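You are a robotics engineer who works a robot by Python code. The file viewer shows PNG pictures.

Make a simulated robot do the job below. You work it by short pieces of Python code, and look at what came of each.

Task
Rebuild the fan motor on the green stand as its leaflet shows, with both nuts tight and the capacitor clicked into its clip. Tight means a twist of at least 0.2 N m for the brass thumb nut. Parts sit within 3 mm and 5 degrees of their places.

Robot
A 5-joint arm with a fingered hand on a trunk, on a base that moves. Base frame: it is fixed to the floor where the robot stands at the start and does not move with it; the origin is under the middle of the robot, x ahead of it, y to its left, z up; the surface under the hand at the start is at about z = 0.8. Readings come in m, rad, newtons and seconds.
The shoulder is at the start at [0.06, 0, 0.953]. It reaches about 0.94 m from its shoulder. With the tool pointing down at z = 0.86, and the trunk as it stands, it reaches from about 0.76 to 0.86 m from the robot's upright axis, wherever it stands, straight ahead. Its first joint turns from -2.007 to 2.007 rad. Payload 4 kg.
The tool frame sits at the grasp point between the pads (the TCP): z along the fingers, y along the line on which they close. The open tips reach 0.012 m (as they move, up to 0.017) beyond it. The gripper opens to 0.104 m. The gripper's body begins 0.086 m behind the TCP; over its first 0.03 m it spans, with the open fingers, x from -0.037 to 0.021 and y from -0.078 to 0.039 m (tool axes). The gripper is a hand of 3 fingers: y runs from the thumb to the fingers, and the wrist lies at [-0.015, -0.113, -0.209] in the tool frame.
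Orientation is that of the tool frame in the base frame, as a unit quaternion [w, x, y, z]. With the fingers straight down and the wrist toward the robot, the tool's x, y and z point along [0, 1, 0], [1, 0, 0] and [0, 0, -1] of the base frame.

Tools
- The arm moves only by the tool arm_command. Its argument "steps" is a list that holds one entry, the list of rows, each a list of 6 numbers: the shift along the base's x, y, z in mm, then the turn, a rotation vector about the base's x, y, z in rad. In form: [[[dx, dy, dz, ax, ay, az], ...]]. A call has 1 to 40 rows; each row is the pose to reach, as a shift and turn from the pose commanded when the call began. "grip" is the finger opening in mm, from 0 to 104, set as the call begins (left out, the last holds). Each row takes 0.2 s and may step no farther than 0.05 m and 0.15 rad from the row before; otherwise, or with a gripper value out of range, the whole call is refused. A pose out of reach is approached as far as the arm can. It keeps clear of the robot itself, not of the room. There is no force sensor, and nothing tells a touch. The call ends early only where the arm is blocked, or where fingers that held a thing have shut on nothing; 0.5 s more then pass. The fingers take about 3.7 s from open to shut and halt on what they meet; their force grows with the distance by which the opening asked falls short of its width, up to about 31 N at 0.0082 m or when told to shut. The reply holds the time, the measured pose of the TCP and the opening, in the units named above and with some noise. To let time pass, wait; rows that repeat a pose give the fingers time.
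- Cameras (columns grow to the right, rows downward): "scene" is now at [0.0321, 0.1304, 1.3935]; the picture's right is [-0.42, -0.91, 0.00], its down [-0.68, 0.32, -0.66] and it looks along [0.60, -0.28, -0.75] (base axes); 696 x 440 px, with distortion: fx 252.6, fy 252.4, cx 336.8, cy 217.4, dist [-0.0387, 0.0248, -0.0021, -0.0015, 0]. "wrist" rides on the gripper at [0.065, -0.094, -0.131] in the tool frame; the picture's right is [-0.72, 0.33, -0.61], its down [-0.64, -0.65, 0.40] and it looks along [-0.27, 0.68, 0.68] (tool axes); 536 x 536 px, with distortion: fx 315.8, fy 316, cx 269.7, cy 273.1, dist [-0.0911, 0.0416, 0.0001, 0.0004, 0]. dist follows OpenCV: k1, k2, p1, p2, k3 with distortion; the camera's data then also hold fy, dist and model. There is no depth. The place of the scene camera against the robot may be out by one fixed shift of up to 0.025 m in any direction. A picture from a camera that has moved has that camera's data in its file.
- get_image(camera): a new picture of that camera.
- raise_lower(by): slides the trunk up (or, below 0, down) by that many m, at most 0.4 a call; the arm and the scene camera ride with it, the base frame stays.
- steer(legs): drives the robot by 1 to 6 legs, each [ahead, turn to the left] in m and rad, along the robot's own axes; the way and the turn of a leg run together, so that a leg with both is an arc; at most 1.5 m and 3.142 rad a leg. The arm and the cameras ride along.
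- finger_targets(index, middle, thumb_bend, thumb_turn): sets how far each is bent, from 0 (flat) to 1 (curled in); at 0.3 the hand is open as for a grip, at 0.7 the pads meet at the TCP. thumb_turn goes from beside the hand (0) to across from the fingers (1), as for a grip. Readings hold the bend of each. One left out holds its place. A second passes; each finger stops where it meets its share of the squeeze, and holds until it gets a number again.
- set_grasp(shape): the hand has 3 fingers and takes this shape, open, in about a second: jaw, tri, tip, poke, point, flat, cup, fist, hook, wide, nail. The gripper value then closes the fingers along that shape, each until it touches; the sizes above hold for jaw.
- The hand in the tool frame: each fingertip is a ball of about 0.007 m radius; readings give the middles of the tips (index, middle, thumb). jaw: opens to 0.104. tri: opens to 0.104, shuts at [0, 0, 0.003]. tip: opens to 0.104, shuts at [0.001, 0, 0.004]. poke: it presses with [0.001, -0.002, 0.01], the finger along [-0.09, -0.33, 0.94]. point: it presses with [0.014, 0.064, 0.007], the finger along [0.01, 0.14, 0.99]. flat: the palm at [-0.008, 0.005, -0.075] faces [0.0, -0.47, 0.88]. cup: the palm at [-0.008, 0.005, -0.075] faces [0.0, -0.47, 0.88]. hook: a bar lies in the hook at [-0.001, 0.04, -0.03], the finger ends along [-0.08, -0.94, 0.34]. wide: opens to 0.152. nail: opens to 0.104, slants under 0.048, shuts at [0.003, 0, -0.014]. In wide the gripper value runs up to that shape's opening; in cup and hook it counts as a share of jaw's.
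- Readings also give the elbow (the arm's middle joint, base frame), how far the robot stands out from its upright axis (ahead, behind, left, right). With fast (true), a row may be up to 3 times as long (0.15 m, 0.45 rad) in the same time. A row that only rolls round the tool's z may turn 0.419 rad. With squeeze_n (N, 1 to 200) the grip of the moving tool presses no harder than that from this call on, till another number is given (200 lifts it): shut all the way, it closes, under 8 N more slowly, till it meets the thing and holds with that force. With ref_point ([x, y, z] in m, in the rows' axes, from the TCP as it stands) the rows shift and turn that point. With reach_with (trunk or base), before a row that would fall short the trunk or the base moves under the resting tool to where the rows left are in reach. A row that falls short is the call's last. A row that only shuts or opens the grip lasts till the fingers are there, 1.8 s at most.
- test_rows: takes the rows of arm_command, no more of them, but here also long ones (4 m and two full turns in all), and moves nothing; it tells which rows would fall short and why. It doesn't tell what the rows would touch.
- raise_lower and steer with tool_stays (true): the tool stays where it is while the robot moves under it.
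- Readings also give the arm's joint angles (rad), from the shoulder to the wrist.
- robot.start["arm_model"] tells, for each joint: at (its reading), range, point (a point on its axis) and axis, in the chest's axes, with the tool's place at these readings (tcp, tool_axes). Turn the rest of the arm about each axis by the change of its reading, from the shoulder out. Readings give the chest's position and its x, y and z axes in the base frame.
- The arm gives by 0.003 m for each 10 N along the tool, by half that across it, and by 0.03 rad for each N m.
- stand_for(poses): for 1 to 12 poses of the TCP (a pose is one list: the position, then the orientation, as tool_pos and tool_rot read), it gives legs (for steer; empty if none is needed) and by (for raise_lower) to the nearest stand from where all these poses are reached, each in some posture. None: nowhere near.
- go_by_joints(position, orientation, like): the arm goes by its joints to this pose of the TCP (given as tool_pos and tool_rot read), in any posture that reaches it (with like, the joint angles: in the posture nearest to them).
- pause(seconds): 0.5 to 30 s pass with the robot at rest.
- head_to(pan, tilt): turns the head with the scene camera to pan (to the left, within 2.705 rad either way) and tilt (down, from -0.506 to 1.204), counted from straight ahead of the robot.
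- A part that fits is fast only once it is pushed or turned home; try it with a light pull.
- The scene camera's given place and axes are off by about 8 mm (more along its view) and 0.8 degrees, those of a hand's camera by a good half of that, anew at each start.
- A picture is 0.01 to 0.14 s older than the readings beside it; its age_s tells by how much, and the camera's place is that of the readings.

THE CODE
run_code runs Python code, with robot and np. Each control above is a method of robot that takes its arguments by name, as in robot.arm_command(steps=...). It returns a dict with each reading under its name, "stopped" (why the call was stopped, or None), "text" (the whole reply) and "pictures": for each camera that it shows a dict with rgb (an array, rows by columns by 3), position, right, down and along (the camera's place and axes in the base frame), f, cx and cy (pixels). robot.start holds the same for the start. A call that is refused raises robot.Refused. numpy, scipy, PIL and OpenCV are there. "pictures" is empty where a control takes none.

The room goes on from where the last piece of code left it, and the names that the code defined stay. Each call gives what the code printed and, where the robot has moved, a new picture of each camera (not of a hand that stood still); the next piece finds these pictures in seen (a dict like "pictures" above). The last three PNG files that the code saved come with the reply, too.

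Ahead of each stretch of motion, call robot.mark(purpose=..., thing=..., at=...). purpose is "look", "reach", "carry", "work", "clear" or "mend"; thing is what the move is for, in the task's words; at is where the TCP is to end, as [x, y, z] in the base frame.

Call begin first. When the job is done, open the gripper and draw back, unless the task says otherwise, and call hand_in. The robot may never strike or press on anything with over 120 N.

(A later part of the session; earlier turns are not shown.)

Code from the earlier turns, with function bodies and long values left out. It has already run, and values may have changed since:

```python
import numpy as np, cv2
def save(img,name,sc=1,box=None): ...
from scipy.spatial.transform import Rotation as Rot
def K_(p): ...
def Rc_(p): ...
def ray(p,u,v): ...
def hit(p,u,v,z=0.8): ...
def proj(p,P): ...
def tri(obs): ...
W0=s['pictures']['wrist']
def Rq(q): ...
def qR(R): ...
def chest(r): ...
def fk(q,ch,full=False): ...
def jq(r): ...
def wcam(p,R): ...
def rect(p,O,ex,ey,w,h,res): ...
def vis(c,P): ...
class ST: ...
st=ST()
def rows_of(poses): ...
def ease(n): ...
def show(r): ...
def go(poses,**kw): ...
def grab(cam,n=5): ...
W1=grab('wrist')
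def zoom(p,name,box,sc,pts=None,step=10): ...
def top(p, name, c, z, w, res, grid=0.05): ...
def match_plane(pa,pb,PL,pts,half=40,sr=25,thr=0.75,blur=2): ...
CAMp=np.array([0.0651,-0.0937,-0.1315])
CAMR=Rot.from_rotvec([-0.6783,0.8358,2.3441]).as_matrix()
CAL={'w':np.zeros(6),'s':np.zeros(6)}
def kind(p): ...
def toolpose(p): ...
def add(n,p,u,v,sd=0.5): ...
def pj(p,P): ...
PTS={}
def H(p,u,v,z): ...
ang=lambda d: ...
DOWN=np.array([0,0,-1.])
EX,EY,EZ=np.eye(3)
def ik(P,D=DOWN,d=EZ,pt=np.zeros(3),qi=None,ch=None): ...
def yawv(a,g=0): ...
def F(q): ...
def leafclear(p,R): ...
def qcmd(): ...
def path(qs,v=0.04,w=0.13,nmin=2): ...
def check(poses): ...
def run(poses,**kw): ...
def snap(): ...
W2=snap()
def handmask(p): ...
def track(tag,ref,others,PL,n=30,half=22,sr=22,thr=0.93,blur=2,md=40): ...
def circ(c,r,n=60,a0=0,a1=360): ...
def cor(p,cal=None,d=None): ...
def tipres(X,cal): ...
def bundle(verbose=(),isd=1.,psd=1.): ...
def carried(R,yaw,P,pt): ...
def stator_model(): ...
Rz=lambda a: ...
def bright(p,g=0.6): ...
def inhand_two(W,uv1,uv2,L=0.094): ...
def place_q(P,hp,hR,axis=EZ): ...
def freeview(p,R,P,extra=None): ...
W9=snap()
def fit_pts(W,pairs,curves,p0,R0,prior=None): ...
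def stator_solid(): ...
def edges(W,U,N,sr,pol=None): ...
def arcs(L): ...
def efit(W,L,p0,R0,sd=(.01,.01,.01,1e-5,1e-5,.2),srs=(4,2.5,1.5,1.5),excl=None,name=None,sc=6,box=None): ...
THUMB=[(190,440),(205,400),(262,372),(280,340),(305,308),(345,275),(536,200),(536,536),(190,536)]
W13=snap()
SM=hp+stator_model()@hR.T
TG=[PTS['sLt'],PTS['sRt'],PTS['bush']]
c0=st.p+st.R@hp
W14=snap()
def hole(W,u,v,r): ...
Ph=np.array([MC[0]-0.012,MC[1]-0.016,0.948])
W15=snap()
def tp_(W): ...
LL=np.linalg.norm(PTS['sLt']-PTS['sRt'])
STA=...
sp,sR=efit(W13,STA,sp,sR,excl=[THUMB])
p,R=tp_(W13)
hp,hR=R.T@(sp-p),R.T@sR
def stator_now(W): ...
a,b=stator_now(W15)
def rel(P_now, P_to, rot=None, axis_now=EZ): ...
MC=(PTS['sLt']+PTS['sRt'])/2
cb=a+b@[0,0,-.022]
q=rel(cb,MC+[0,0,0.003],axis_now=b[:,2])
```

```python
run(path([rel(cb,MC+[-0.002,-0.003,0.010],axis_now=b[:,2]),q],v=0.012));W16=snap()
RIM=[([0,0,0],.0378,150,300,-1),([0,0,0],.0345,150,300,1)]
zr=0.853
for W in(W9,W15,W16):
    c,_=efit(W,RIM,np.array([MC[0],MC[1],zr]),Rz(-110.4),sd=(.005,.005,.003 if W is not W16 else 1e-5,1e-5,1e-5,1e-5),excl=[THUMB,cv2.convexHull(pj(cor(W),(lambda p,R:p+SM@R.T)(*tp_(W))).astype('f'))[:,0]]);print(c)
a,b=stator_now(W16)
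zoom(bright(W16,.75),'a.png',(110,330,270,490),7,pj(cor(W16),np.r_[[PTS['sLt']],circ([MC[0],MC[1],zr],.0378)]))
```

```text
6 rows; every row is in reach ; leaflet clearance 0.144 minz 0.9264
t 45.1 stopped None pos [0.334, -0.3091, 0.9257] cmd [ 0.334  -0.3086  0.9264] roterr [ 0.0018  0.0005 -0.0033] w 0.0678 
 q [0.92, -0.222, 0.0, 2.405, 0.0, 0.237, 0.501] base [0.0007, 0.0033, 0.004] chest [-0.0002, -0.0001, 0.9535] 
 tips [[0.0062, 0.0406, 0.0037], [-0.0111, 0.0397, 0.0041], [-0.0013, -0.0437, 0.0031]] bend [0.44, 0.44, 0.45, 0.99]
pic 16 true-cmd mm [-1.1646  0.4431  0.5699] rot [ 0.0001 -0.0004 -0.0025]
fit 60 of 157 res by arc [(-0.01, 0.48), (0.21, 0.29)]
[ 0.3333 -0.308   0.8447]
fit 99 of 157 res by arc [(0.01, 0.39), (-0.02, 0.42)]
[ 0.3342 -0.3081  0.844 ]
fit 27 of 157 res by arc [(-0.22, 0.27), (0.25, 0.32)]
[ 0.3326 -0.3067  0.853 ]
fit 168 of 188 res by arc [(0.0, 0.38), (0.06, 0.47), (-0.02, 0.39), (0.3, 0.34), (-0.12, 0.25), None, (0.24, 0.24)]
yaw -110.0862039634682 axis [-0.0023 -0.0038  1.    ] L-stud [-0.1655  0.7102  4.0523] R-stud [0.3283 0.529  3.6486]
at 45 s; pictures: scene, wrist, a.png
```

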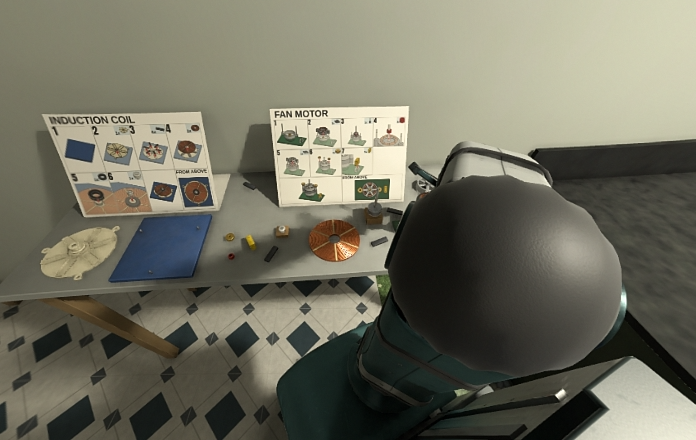

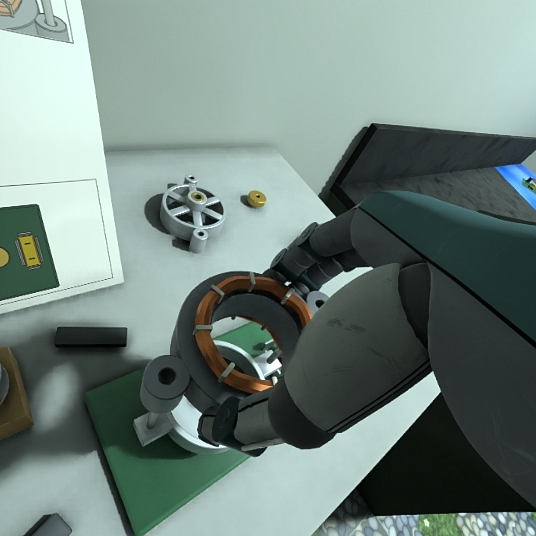

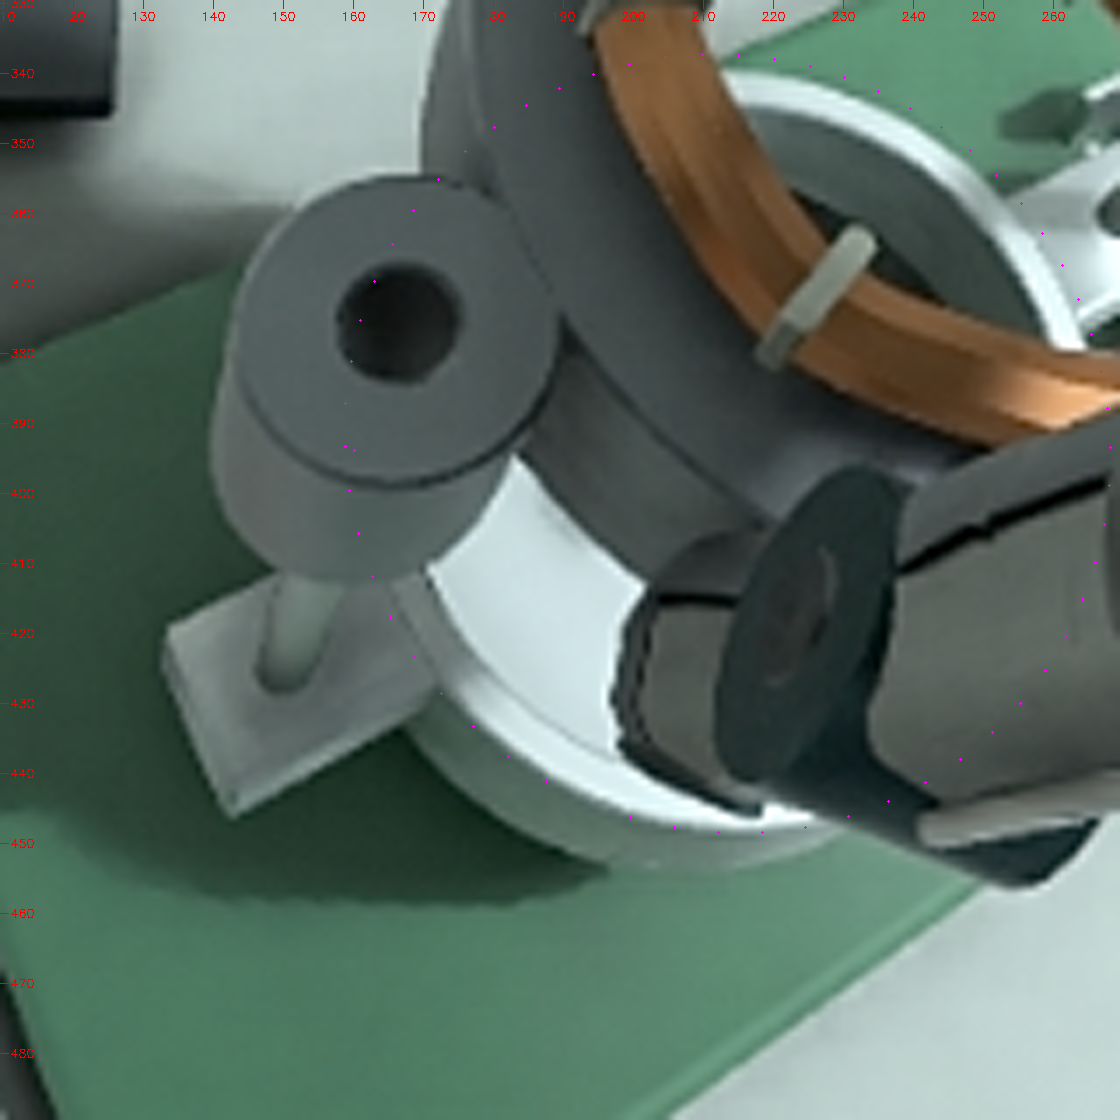

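```python
def line(d,n,axis=None):
    d=np.array(d,float);ax=st.R.T@EZ;q=qcmd();return [F(ik(st.p+d*t,EZ,ax,qi=q)) for t in ease(n)]
def lines(ds):
    ax=st.R.T@EZ;q=qcmd();return [F(ik(st.p+np.array(d)*1e-3,EZ,ax,qi=q)) for d in ds]
run(lines([[0,-.4,-1.5],[0,-.4,-3.5],[0,-.4,-6],[0,-.4,-9],[0,-.4,-11]]));W17=snap();a,b=stator_now(W17)
zoom(bright(W17,.75),'a.png',(110,260,340,490),5)
```

```text
5 rows; every row is in reach ; leaflet clearance 0.139 minz 0.9154
t 46.4 stopped None pos [0.3327, -0.3084, 0.9157] cmd [ 0.334  -0.309   0.9154] roterr [ 0.0018  0.0005 -0.003 ] w 0.0676 
 q [0.92, -0.202, 0.0, 2.423, 0.0, 0.201, 0.501] base [0.0007, 0.0033, 0.004] chest [-0.0001, -0.0001, 0.9535] 
 tips [[0.0062, 0.0406, 0.0037], [-0.0111, 0.0397, 0.0041], [-0.0013, -0.0437, 0.0031]] bend [0.44, 0.45, 0.45, 0.99]
pic 17 true-cmd mm [-1.028   0.0524  0.9908] rot [ 0.0009 -0.0004 -0.0039]
fit 161 of 188 res by arc [(-0.01, 0.48), (0.22, 0.5), (-0.22, 0.59), (-0.04, 0.32), (-0.21, 0.35), None, (0.27, 0.27)]
yaw -110.34414747528044 axis [0.0129 0.0037 0.9999] L-stud [-0.0561  0.1018 -7.1428] R-stud [ 0.0439  0.0678 -6.3895]
at 46 s; pictures: scene, wrist, a.png
```

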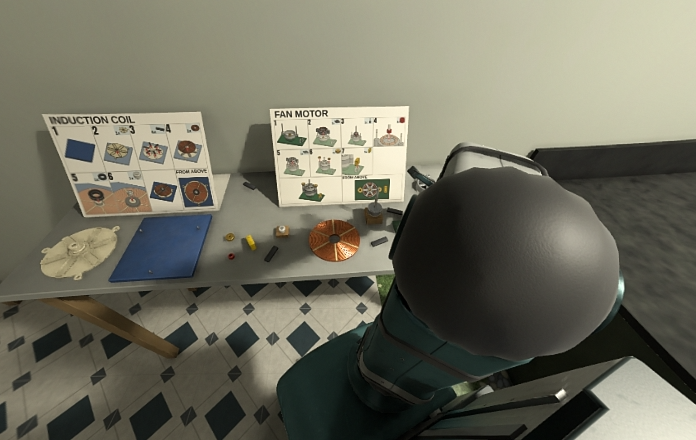

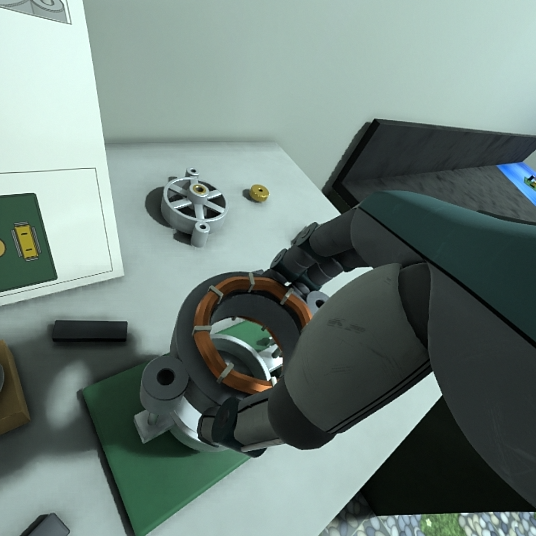

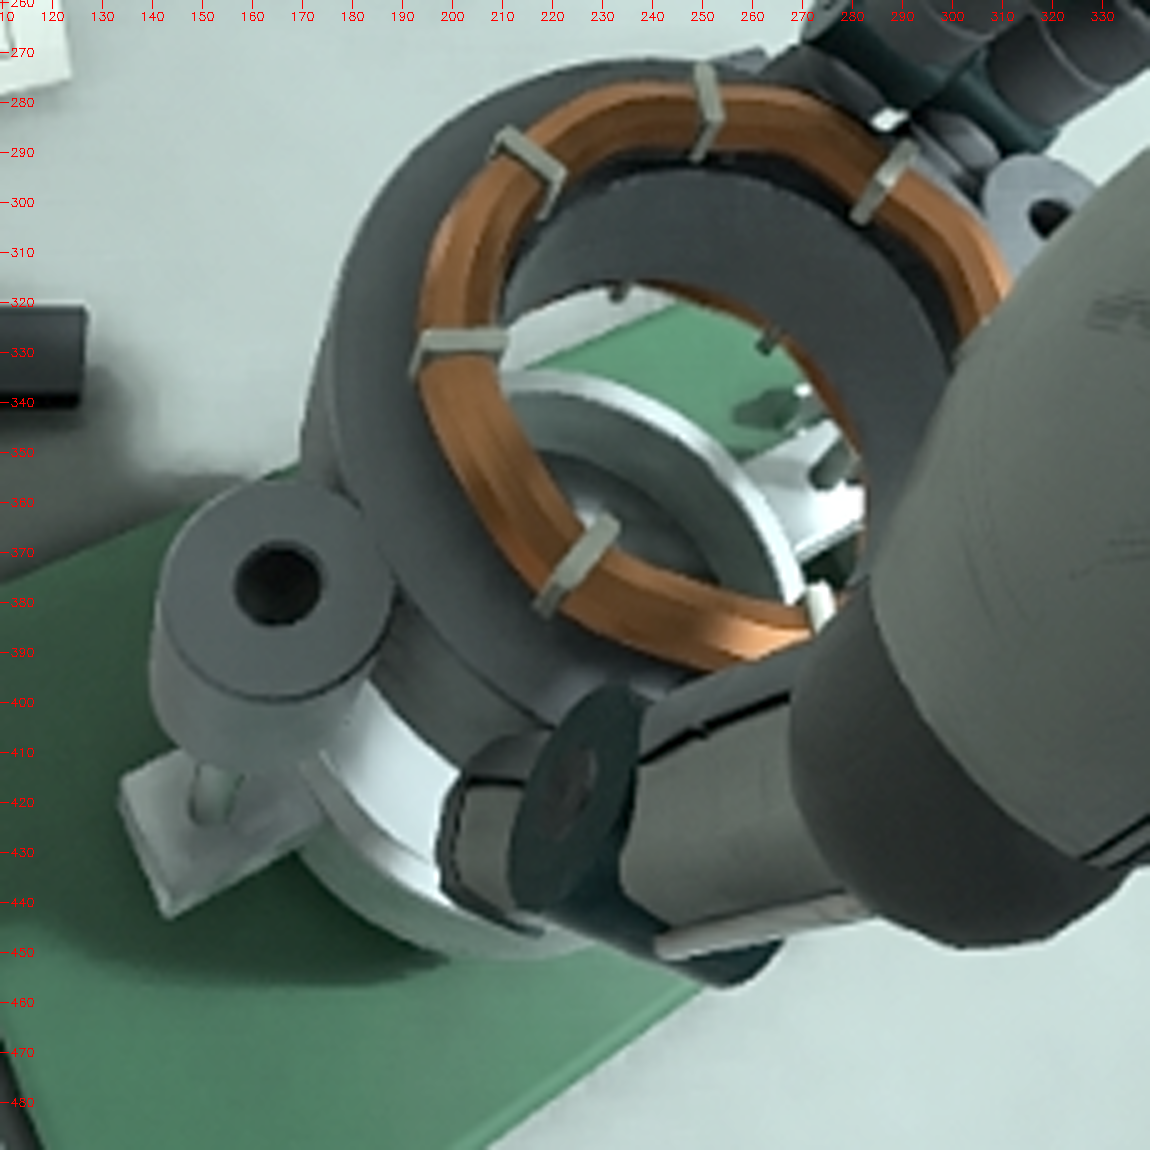

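```python
run(line([0,0,-0.053],10));W18=snap();a,b=stator_now(W18);print(a)
zoom(bright(W18,.75),'a.png',(110,250,360,490),5)
```

```text
10 rows; every row is in reach ; leaflet clearance 0.116 minz 0.8624
t 48.7 stopped None pos [0.3325, -0.3092, 0.8622] cmd [ 0.334  -0.309   0.8624] roterr [-0.0018 -0.002  -0.0033] w 0.0644 
 q [0.922, -0.086, 0.0, 2.496, 0.0, 0.009, 0.503] base [0.0007, 0.0033, 0.004] chest [-0.0003, 0.0003, 0.9536] 
 tips [[0.0062, 0.0406, 0.0037], [-0.0112, 0.0367, 0.0028], [0.0014, -0.0453, 0.0022]] bend [0.44, 0.48, 0.47, 0.99]
pic 18 true-cmd mm [-2.6145  0.8631  2.4547] rot [ 0.0003 -0.0027 -0.0059]
fit 56 of 188 res by arc [(-0.05, 0.83), (-0.15, 0.63), (0.1, 0.64), (0.22, 0.51), (-0.43, 1.03), (-0.73, 0.0), None]
yaw -109.95352444686009 axis [-0.0119  0.011   0.9999] L-stud [ -1.2539   1.5973 -57.6042] R-stud [ -0.5566   1.343  -57.0073]
[ 0.3332 -0.3042  0.8748]
at 49 s; pictures: scene, wrist, a.png
```

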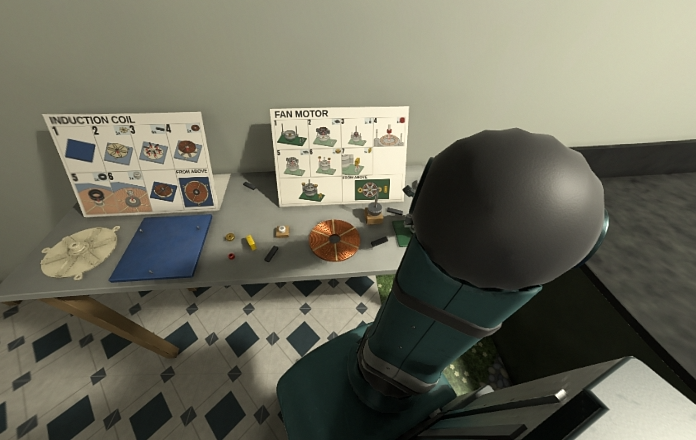

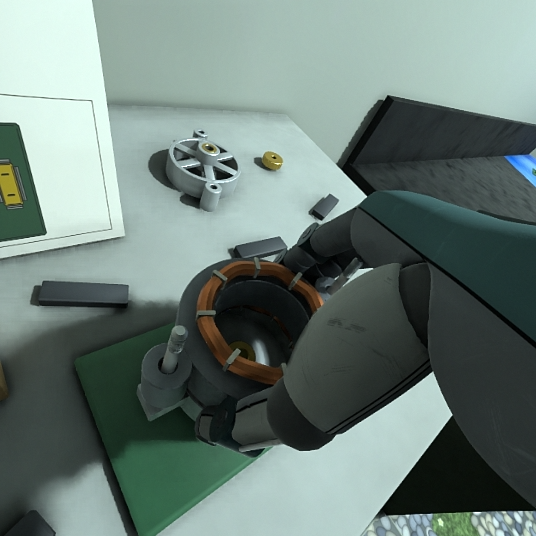

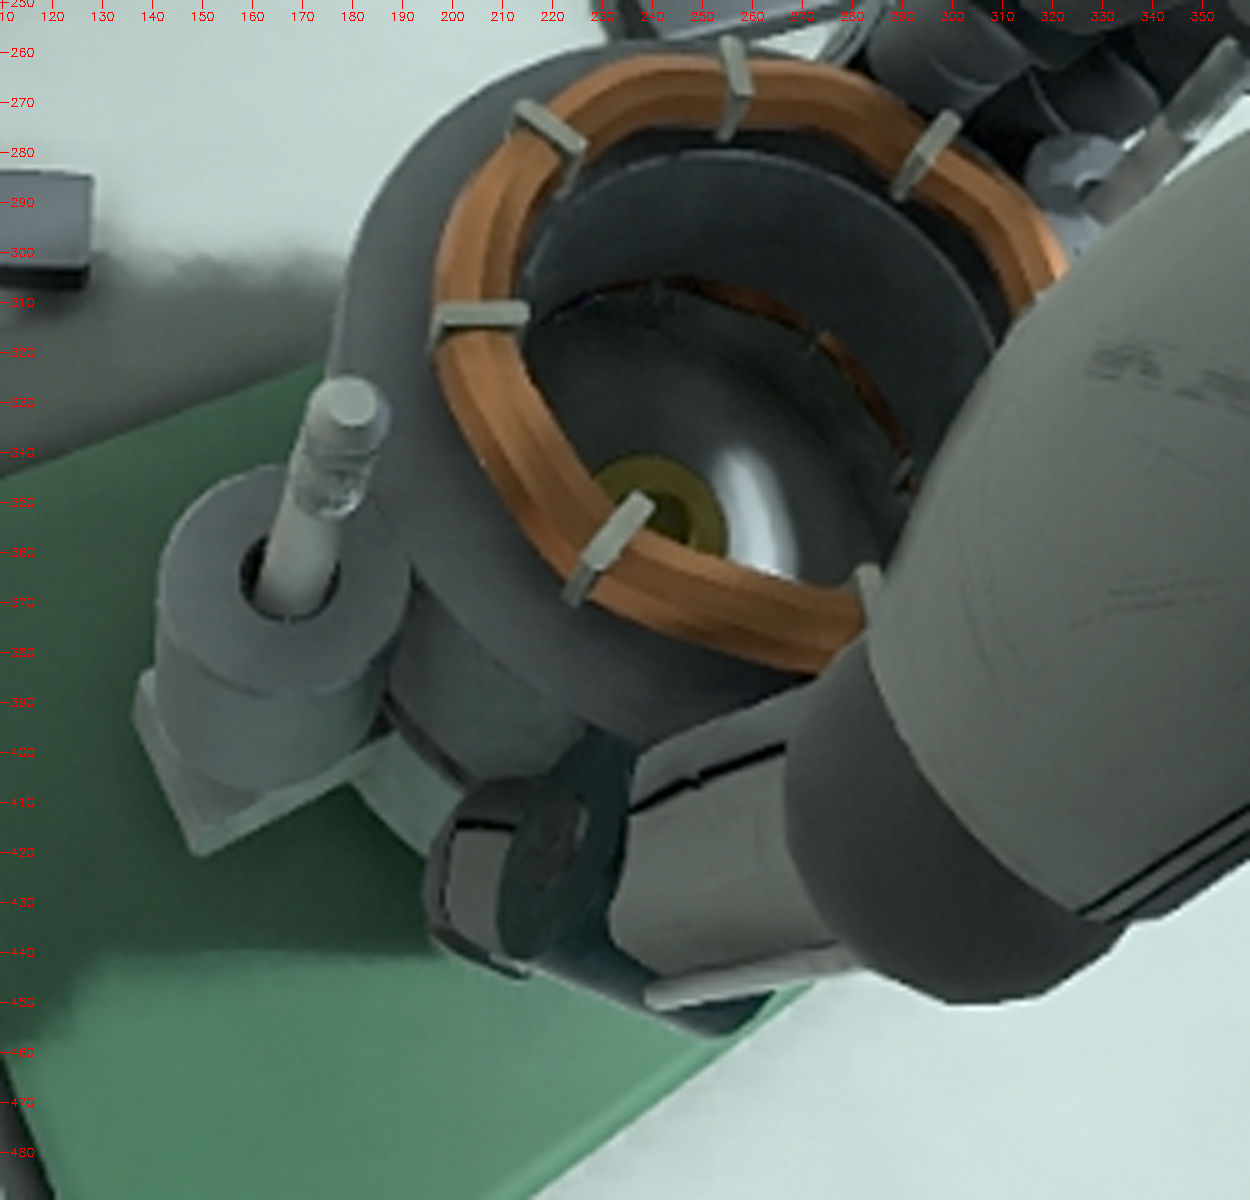

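```python
for z in(0.872,0.876,0.88,0.884):print(z,H(W18,167.3,363.8,z),H(W18,330,289,z))
print(H(W18,179,330,0.910))
robot.mark(purpose='clear',thing='stator',at=(st.p+[0,0,0.09]).tolist())
go([(st.p,st.R)],grip=92);W19=snap()
STB=[([0,0,0],.038,40,140,0),([-LL/2,0,0],.009,100,300,0),([-LL/2,0,-.022],.009,190,290,0),([0,0,-.022],.038,195,215,0),([LL/2,0,0],.009,40,130,0),([0,0,0],.0232,0,110,0)]
for W in(W18,W19):
    a,b=efit(W,STB,np.array([MC[0],MC[1],0.878]),Rz(-110.4),sd=[.003]*3+[.03]*3,srs=(7,5,3,2,1.5),excl=[THUMB],name='b.png');print(a,b[:,2],ang(b[:,0]))
zoom(bright(W19,.75),'a.png',(110,250,360,490),5)
```

```text
0.872 [ 0.3527 -0.2662  0.872 ] [ 0.3169 -0.3656  0.872 ]
0.876 [ 0.3519 -0.2648  0.876 ] [ 0.3173 -0.3611  0.876 ]
0.88 [ 0.3511 -0.2633  0.88  ] [ 0.3176 -0.3566  0.88  ]
0.884 [ 0.3504 -0.2619  0.884 ] [ 0.3179 -0.3521  0.884 ]
[ 0.3506 -0.2629  0.91  ]
t 50.0 stopped None pos [0.3344, -0.3074, 0.8624] cmd [ 0.334  -0.309   0.8624] roterr [0.0009 0.0024 0.0013] w 0.0912 
 q [0.918, -0.082, 0.0, 2.494, 0.0, 0.007, 0.503] base [0.0007, 0.0033, 0.004] chest [-0.0003, -0.0, 0.9535] 
 tips [[0.0055, 0.053, 0.0037], [-0.0116, 0.0534, 0.0037], [-0.0002, -0.0543, 0.0019]] bend [0.34, 0.34, 0.36, 0.98]
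pic 19 true-cmd mm [-0.1928 -0.0482  0.77  ] rot [ 0.0001 -0.0017 -0.0021]
fit 128 of 153 res by arc [(-0.04, 0.37), (0.13, 0.54), (0.98, 0.54), (-0.31, 0.17), (-0.12, 0.46), (0.01, 0.23)]
[ 0.3334 -0.3038  0.8889] [ 0.0712 -0.03    0.997 ] -109.37325596502147
fit 141 of 153 res by arc [(-0.02, 0.34), (0.0, 0.36), (-0.15, 0.58), (0.35, 0.0), (-0.27, 0.4), (0.23, 0.26)]
[ 0.3346 -0.3051  0.8772] [ 0.0146 -0.0269  0.9995] -109.43423232981486
at 50 s; pictures: scene, wrist, b.png, a.png
```

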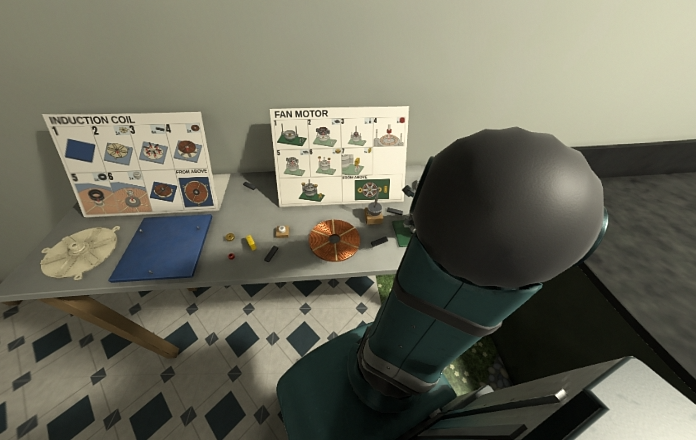

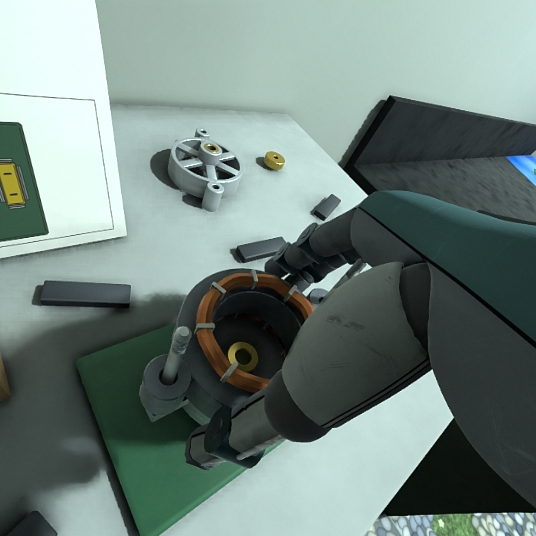

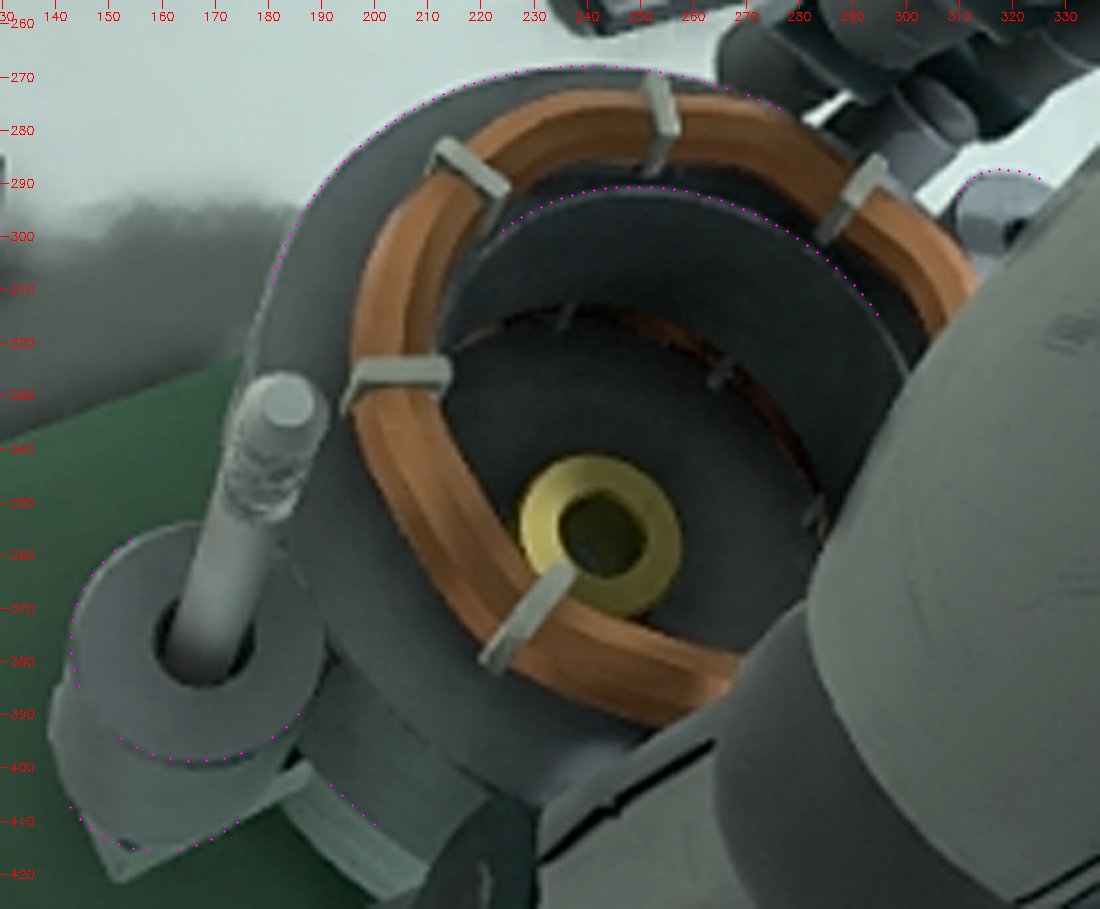

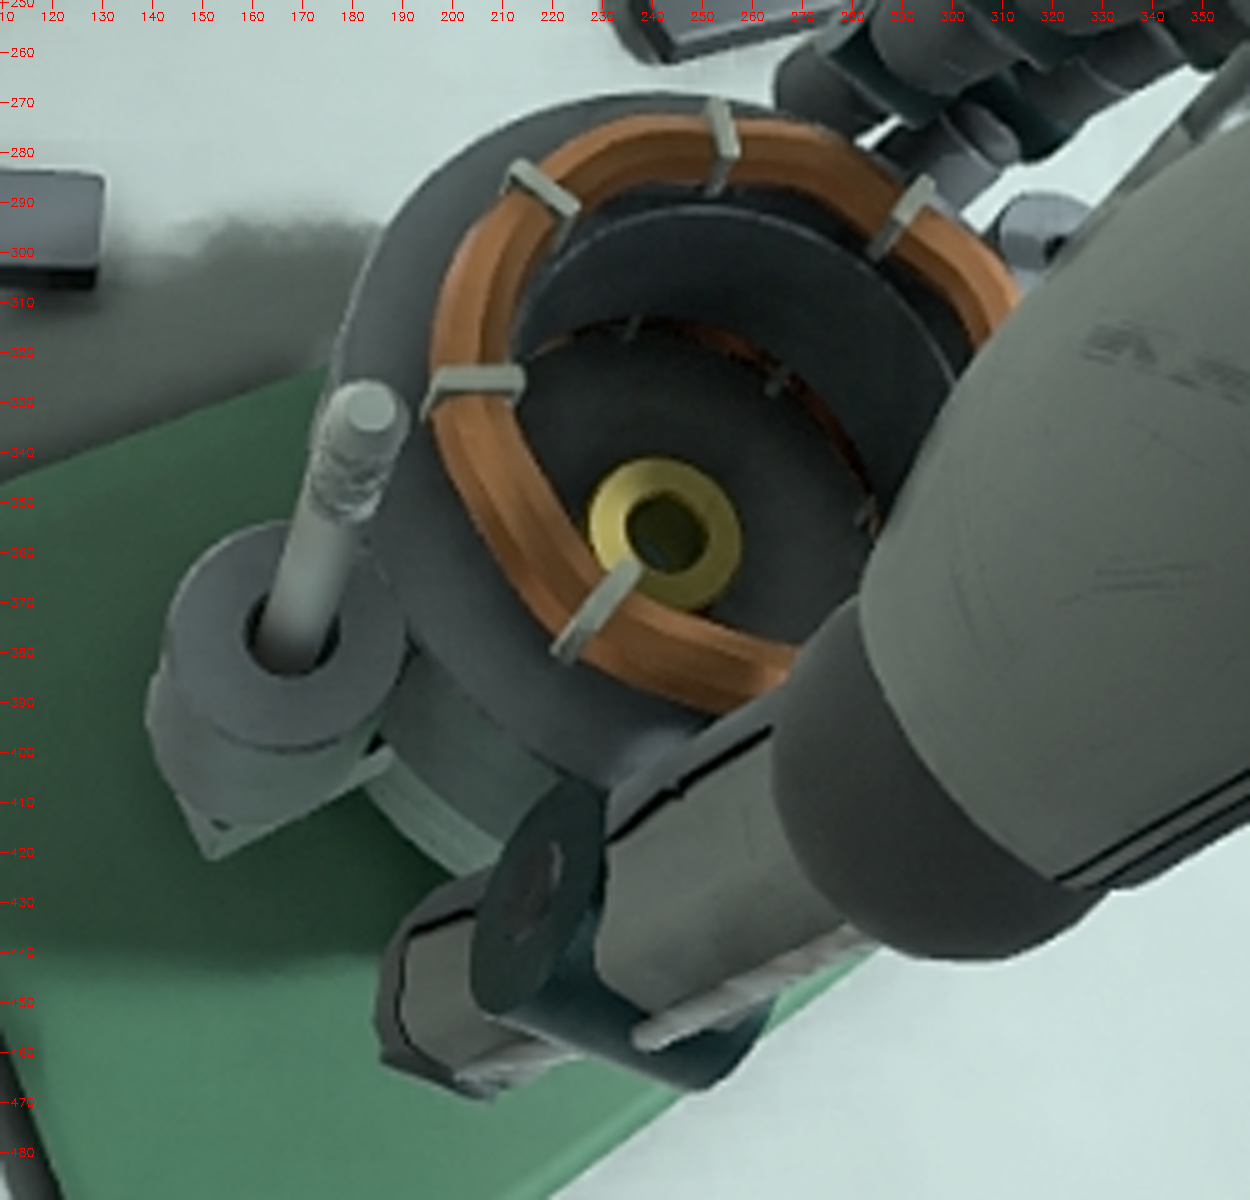

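```python
add('sLt',W19,183.3,331.3,0.4);add('bush',W19,242.7,355.5,0.4);add('sRt',W19,359,260.5,1.5)
for n,(u,v,r_) in dict(bN=(214,189,5),bF=(203,131,4),nut2=(274.5,157,4),bellhub=(211,149,6)).items():
    u,v=pj(cor(W19),PTS[n])[0];add(n,W19,*hole(W19,u,v,r_),0.7)
bundle(['bush','sRt','sLt','bN','bF','nut2'],0.5,3);MC=(PTS['sLt']+PTS['sRt'])/2
OB={'sL':(*PTS['sLt'][:2],.003,.911),'sR':(*PTS['sRt'][:2],.003,.911),'motor':(*MC[:2],.038,.875),'wind':(*MC[:2],.032,.884),'eL':(*PTS['sLt'][:2],.009,.875),'eR':(*PTS['sRt'][:2],.009,.875),
    'shaft':(.444,-.208,.005,.936),'rotor':(.444,-.208,.03,.857),'bell':(.489,-.459,.056,.836),'sens':(.508,.074,.026,.826),'cap':(.505,.172,.022,.836)}
def handpts(w):
    y=w/2000+.007;k=w/104;o=[]
    for ch,r in(([(.006,y,.004),(.008,.03+.033*k,-.025),(.006,.028,-.08)],(.007,.011,.014)),([(-.011,y,.004),(-.013,.03+.033*k,-.025),(-.015,.028,-.08)],(.007,.011,.014)),([(0,-y,.003),(0,-.025-.035*k,-.02),(0,-.045,-.08)],(.008,.010,.02))):
        ch=np.array(ch)
        for t in np.linspace(0,2,13): o.append(np.r_[[np.interp(t,[0,1,2],ch[:,i]) for i in range(3)],np.interp(t,[0,1,2],r)])
    return np.array(o+[[-.005,0,-.1,.028],[.07,-.1,-.14,.03],[-.015,-.06,-.14,.045]])
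def obclear(poses,w,extra=None,skip=()):
    Hh=handpts(w) if extra is None else np.vstack([handpts(w),extra]);best=(9,None,0)
    for i,((pa,Ra),(pb,Rb)) in enumerate(zip([(st.p,st.R)]+poses,poses)):
        for t in(.33,.66,1):
            X=(1-t)*(pa+Hh[:,:3]@Ra.T)+t*(pb+Hh[:,:3]@Rb.T)
            for n,(x,y,r,z) in OB.items():
                if n in skip: continue
                a=np.hypot(X[:,0]-x,X[:,1]-y)-r;b=X[:,2]-z;d=(np.where((a>0)&(b>0),np.hypot(a,b),np.maximum(a,b))-Hh[:,3]).min()
                if d<best[0]:best=(round(float(d),4),n,i)
    print('obstacle clearance',best);return best[0]
d=st.R.T@DOWN
poses=path([ik(st.p+[0,0,0.055],DOWN,d,qi=qcmd()),ik([0.36,-0.275,0.955],yawv(-62),EY),ik([0.405,-0.215,0.96])],v=0.03)
assert obclear(poses,92)>0.003
robot.mark(purpose='reach',thing='rotor',at=[0.444,-0.208,0.908])
run(poses);W20=snap();print(pj(cor(W20),[PTS['rtop'],PTS['rbase']]))
zoom(W20,'a.png',(110,250,290,420),7,pj(cor(W20),[PTS['rtop'],PTS['rbase']]))
```

```text
w [ 0.0013 -0.0002  0.0102  0.0001  0.0122  0.0004] sd [0.0006 0.0006 0.0011 0.0019 0.0021 0.0015] 
 i [-0.0002 -0.0012 -0.0006  0.0005  0.0001] [0.0016 0.0017 0.0017 0.002  0.0015] cost 58.9 rms [0.42, 0.38, 0.19, 0.39, 0.33, 0.19, 0.29, 0.52, 0.13, 0.13, 0.34, 0.04, 0.04]
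  bush [ 0.334  -0.3047  0.8482] [0.0006 0.0013 0.0026] [[0.2, -0.1], [-0.3, -0.1], [0.1, -0.2], [0.0, 0.0]]
  nut2 [ 0.4619 -0.555   0.815 ] [0.0013 0.0023 0.0022] [[-0.1, -0.1], [0.0, -0.3], [-0.0, 0.0], [0.2, 0.1], [-0.3, -0.5]]
  sRt [ 0.3181 -0.3497  0.9106] [0.0006 0.0008 0.0013] [[0.0, 0.4], [0.1, -0.2], [-0.1, -0.1], [-0.0, -0.0], [1.2, 1.6]]
  sLt [ 0.3506 -0.2622  0.9107] [0.0006 0.0007 0.0013] [[-0.4, 0.4], [0.0, 0.2], [-0.2, -0.0], [-0.0, -0.1], [0.0, 0.1]]
  bN [ 0.4537 -0.4289  0.8248] [0.0009 0.0012 0.0016] [[-0.1, 0.0], [0.2, 0.1], [0.1, 0.1], [-0.1, -0.2]]
  bF [ 0.5249 -0.4894  0.8248] [0.0011 0.0014 0.0016] [[0.1, 0.0], [0.2, 0.2], [-0.1, 0.1], [-0.0, -0.1]]
obstacle clearance (-0.0066, 'sR', 0)
Traceback (most recent call last):
  File "code41", line 26, in <module>
    assert obclear(poses,92)>0.003
           ^^^^^^^^^^^^^^^^^^^^^^^
AssertionError
at 50 s; pictures: none, as the robot has not moved
```

```python
_p,_R=st.p,st.R;st.p,st.R=poses[1];c=obclear(poses[2:],92);st.p,st.R=_p,_R;print([np.round(p,3).tolist() for p,R in poses])
assert c>0.0
robot.mark(purpose='reach',thing='rotor',at=[0.444,-0.208,0.908])
run(poses);W20=snap();print(pj(cor(W20),[PTS['rtop'],PTS['rbase']]))
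zoom(W20,'a.png',(150,250,330,420),7,pj(cor(W20),[PTS['rtop'],PTS['rbase']]))
```

```text
obstacle clearance (0.0057, 'sR', 0)
[[0.334, -0.309, 0.867], [0.334, -0.31, 0.88], [0.334, -0.31, 0.903], [0.337, -0.305, 0.929], [0.349, -0.289, 0.946], [0.361, -0.274, 0.955], [0.372, -0.261, 0.96], [0.383, -0.248, 0.964], [0.393, -0.235, 0.965], [0.4, -0.224, 0.963], [0.404, -0.217, 0.961], [0.405, -0.215, 0.96]]
12 rows; every row is in reach ; leaflet clearance 0.104 minz 0.8669
t 52.8 stopped None pos [0.4048, -0.2148, 0.9608] cmd [ 0.405 -0.215  0.96 ] roterr [-0.0009  0.0018 -0.0005] w 0.091 
 q [0.595, -0.236, 0.0, 2.26, 0.0, 0.471, -0.002] base [0.0007, 0.0033, 0.004] chest [-0.0003, -0.0, 0.9535] 
 tips [[0.0055, 0.053, 0.0037], [-0.011, 0.0528, 0.0042], [-0.0002, -0.0543, 0.0019]] bend [0.34, 0.34, 0.36, 0.98]
pic 20 true-cmd mm [-1.1034  0.6572  1.0553] rot [0.0001 0.0008 0.0006]
[[212.5104 286.6768]
 [163.7073 323.3523]]
at 53 s; pictures: scene, wrist, a.png
```

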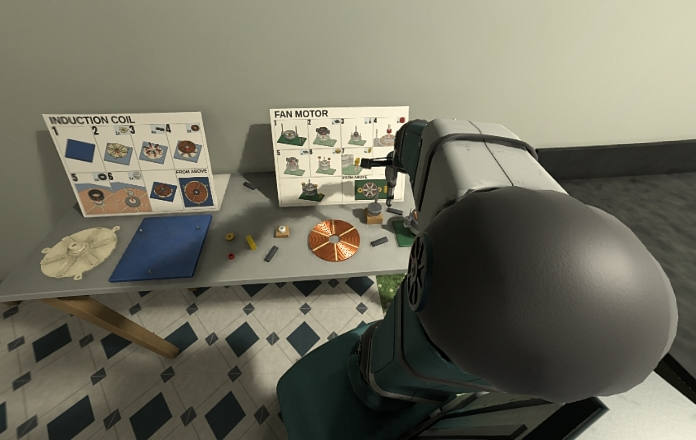

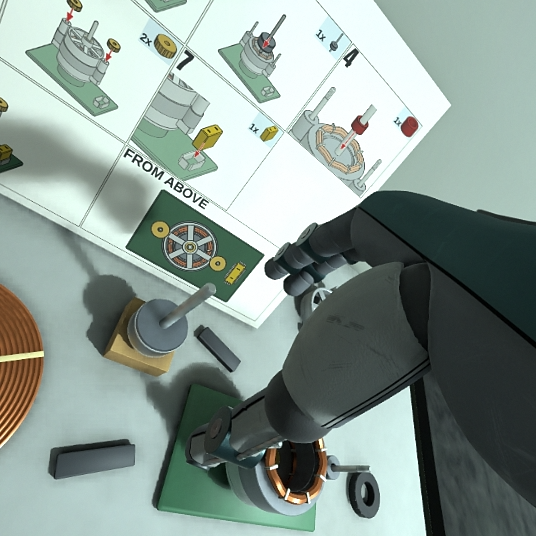

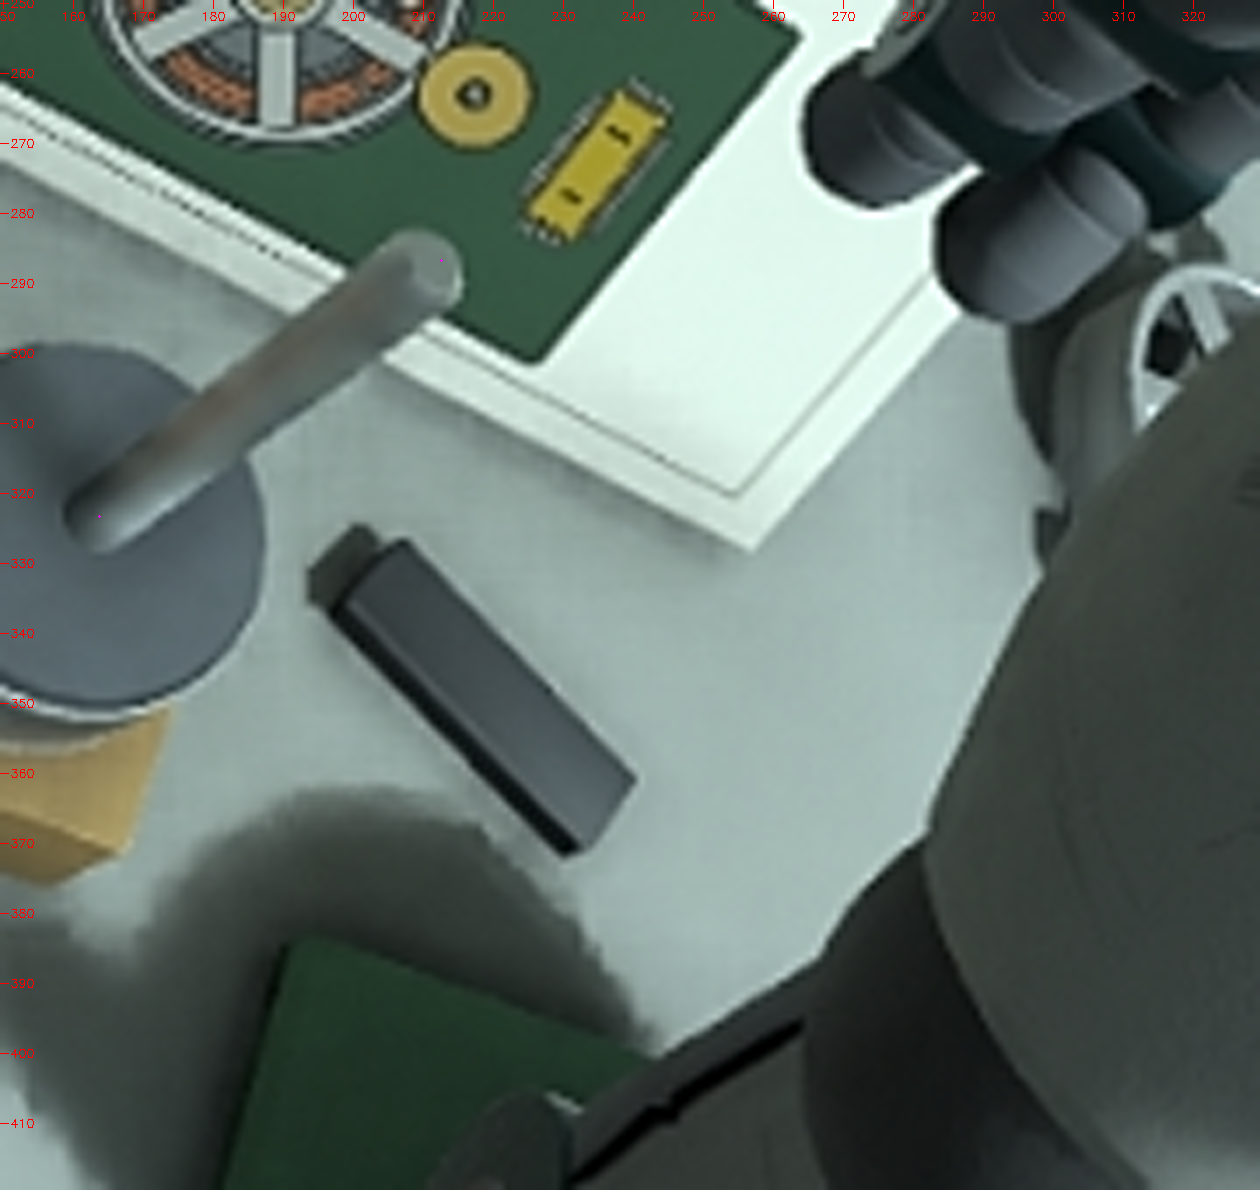

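```python
add('rtop',W20,210.7,288,0.5);add('rbase',W20,163.5,323.2,0.5);add('C',W20,256.7,328,0.5)
A,B,C_,A2=PTS['A'],PTS['B'],PTS['C'],PTS['A2'];ex=(C_-A)/np.linalg.norm(C_-A);up=(B-A)/np.linalg.norm(B-A);LF=(A+0.3*up,ex,-up,0.42,0.3,0.0004)
track(4,W20,[W0,W1,W2,W16,W19],LF,22)
bundle(['bush','sRt','sLt','rtop','rbase'],0.5,3);MC=(PTS['sLt']+PTS['sRt'])/2
save(rect(cor(W20),A+0.28*up+0.1*ex,ex,-up,0.32,0.28,0.00025),'a.png')
zoom(W20,'b.png',(200,400,390,536),7,pj(cor(W20),np.r_[circ([*MC[:2],.875],.038),circ([*MC[:2],.853],.038),[PTS['sRt']]]))
ROT=[([0,0,0],.0205,0,360,0)]
print(efit(W20,ROT,PTS['rbase'],np.eye(3),sd=(.003,.003,1e-5,1e-5,1e-5,1e-5),name='c.png',box=(95,275,225,385)))
```

```text
4 19
w [ 0.0014 -0.0003  0.0103 -0.0002  0.0124  0.0006] sd [0.0006 0.0006 0.0011 0.0016 0.0019 0.0014] 
 i [-0.0004 -0.0011 -0.0005  0.0005 -0.    ] [0.0016 0.0016 0.0016 0.0018 0.0014] cost 61.4 rms [0.38, 0.38, 0.17, 0.41, 0.33, 0.19, 0.11, 0.29, 0.53, 0.13, 0.13, 0.33, 0.04, 0.04]
  rbase [ 0.4442 -0.208   0.8556] [0.0011 0.0011 0.0028] [[-0.0, -0.1], [0.4, 0.1], [-0.0, 0.1]]
  bush [ 0.3339 -0.3047  0.8482] [0.0006 0.0013 0.0026] [[0.2, -0.1], [-0.3, -0.1], [0.1, -0.2], [0.0, 0.1]]
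  sRt [ 0.3181 -0.3497  0.9106] [0.0006 0.0008 0.0012] [[0.0, 0.5], [0.1, -0.2], [-0.1, -0.1], [-0.0, -0.0], [1.3, 1.6]]
  sLt [ 0.3506 -0.2622  0.9106] [0.0006 0.0007 0.0013] [[-0.3, 0.5], [0.0, 0.2], [-0.2, -0.0], [-0.0, -0.1], [0.0, 0.1]]
  rtop [ 0.4442 -0.2083  0.9304] [0.0011 0.0011 0.0021] [[-0.4, -0.0], [0.3, 0.1], [0.0, -0.1]]
fit 93 of 107 res by arc [(0.52, 0.38)]
(array([ 0.4431, -0.2072,  0.8556]), array([[ 1.,  0., -0.],
       [-0.,  1.,  0.],
       [ 0., -0.,  1.]]))
at 53 s; pictures: a.png, b.png, c.png
```

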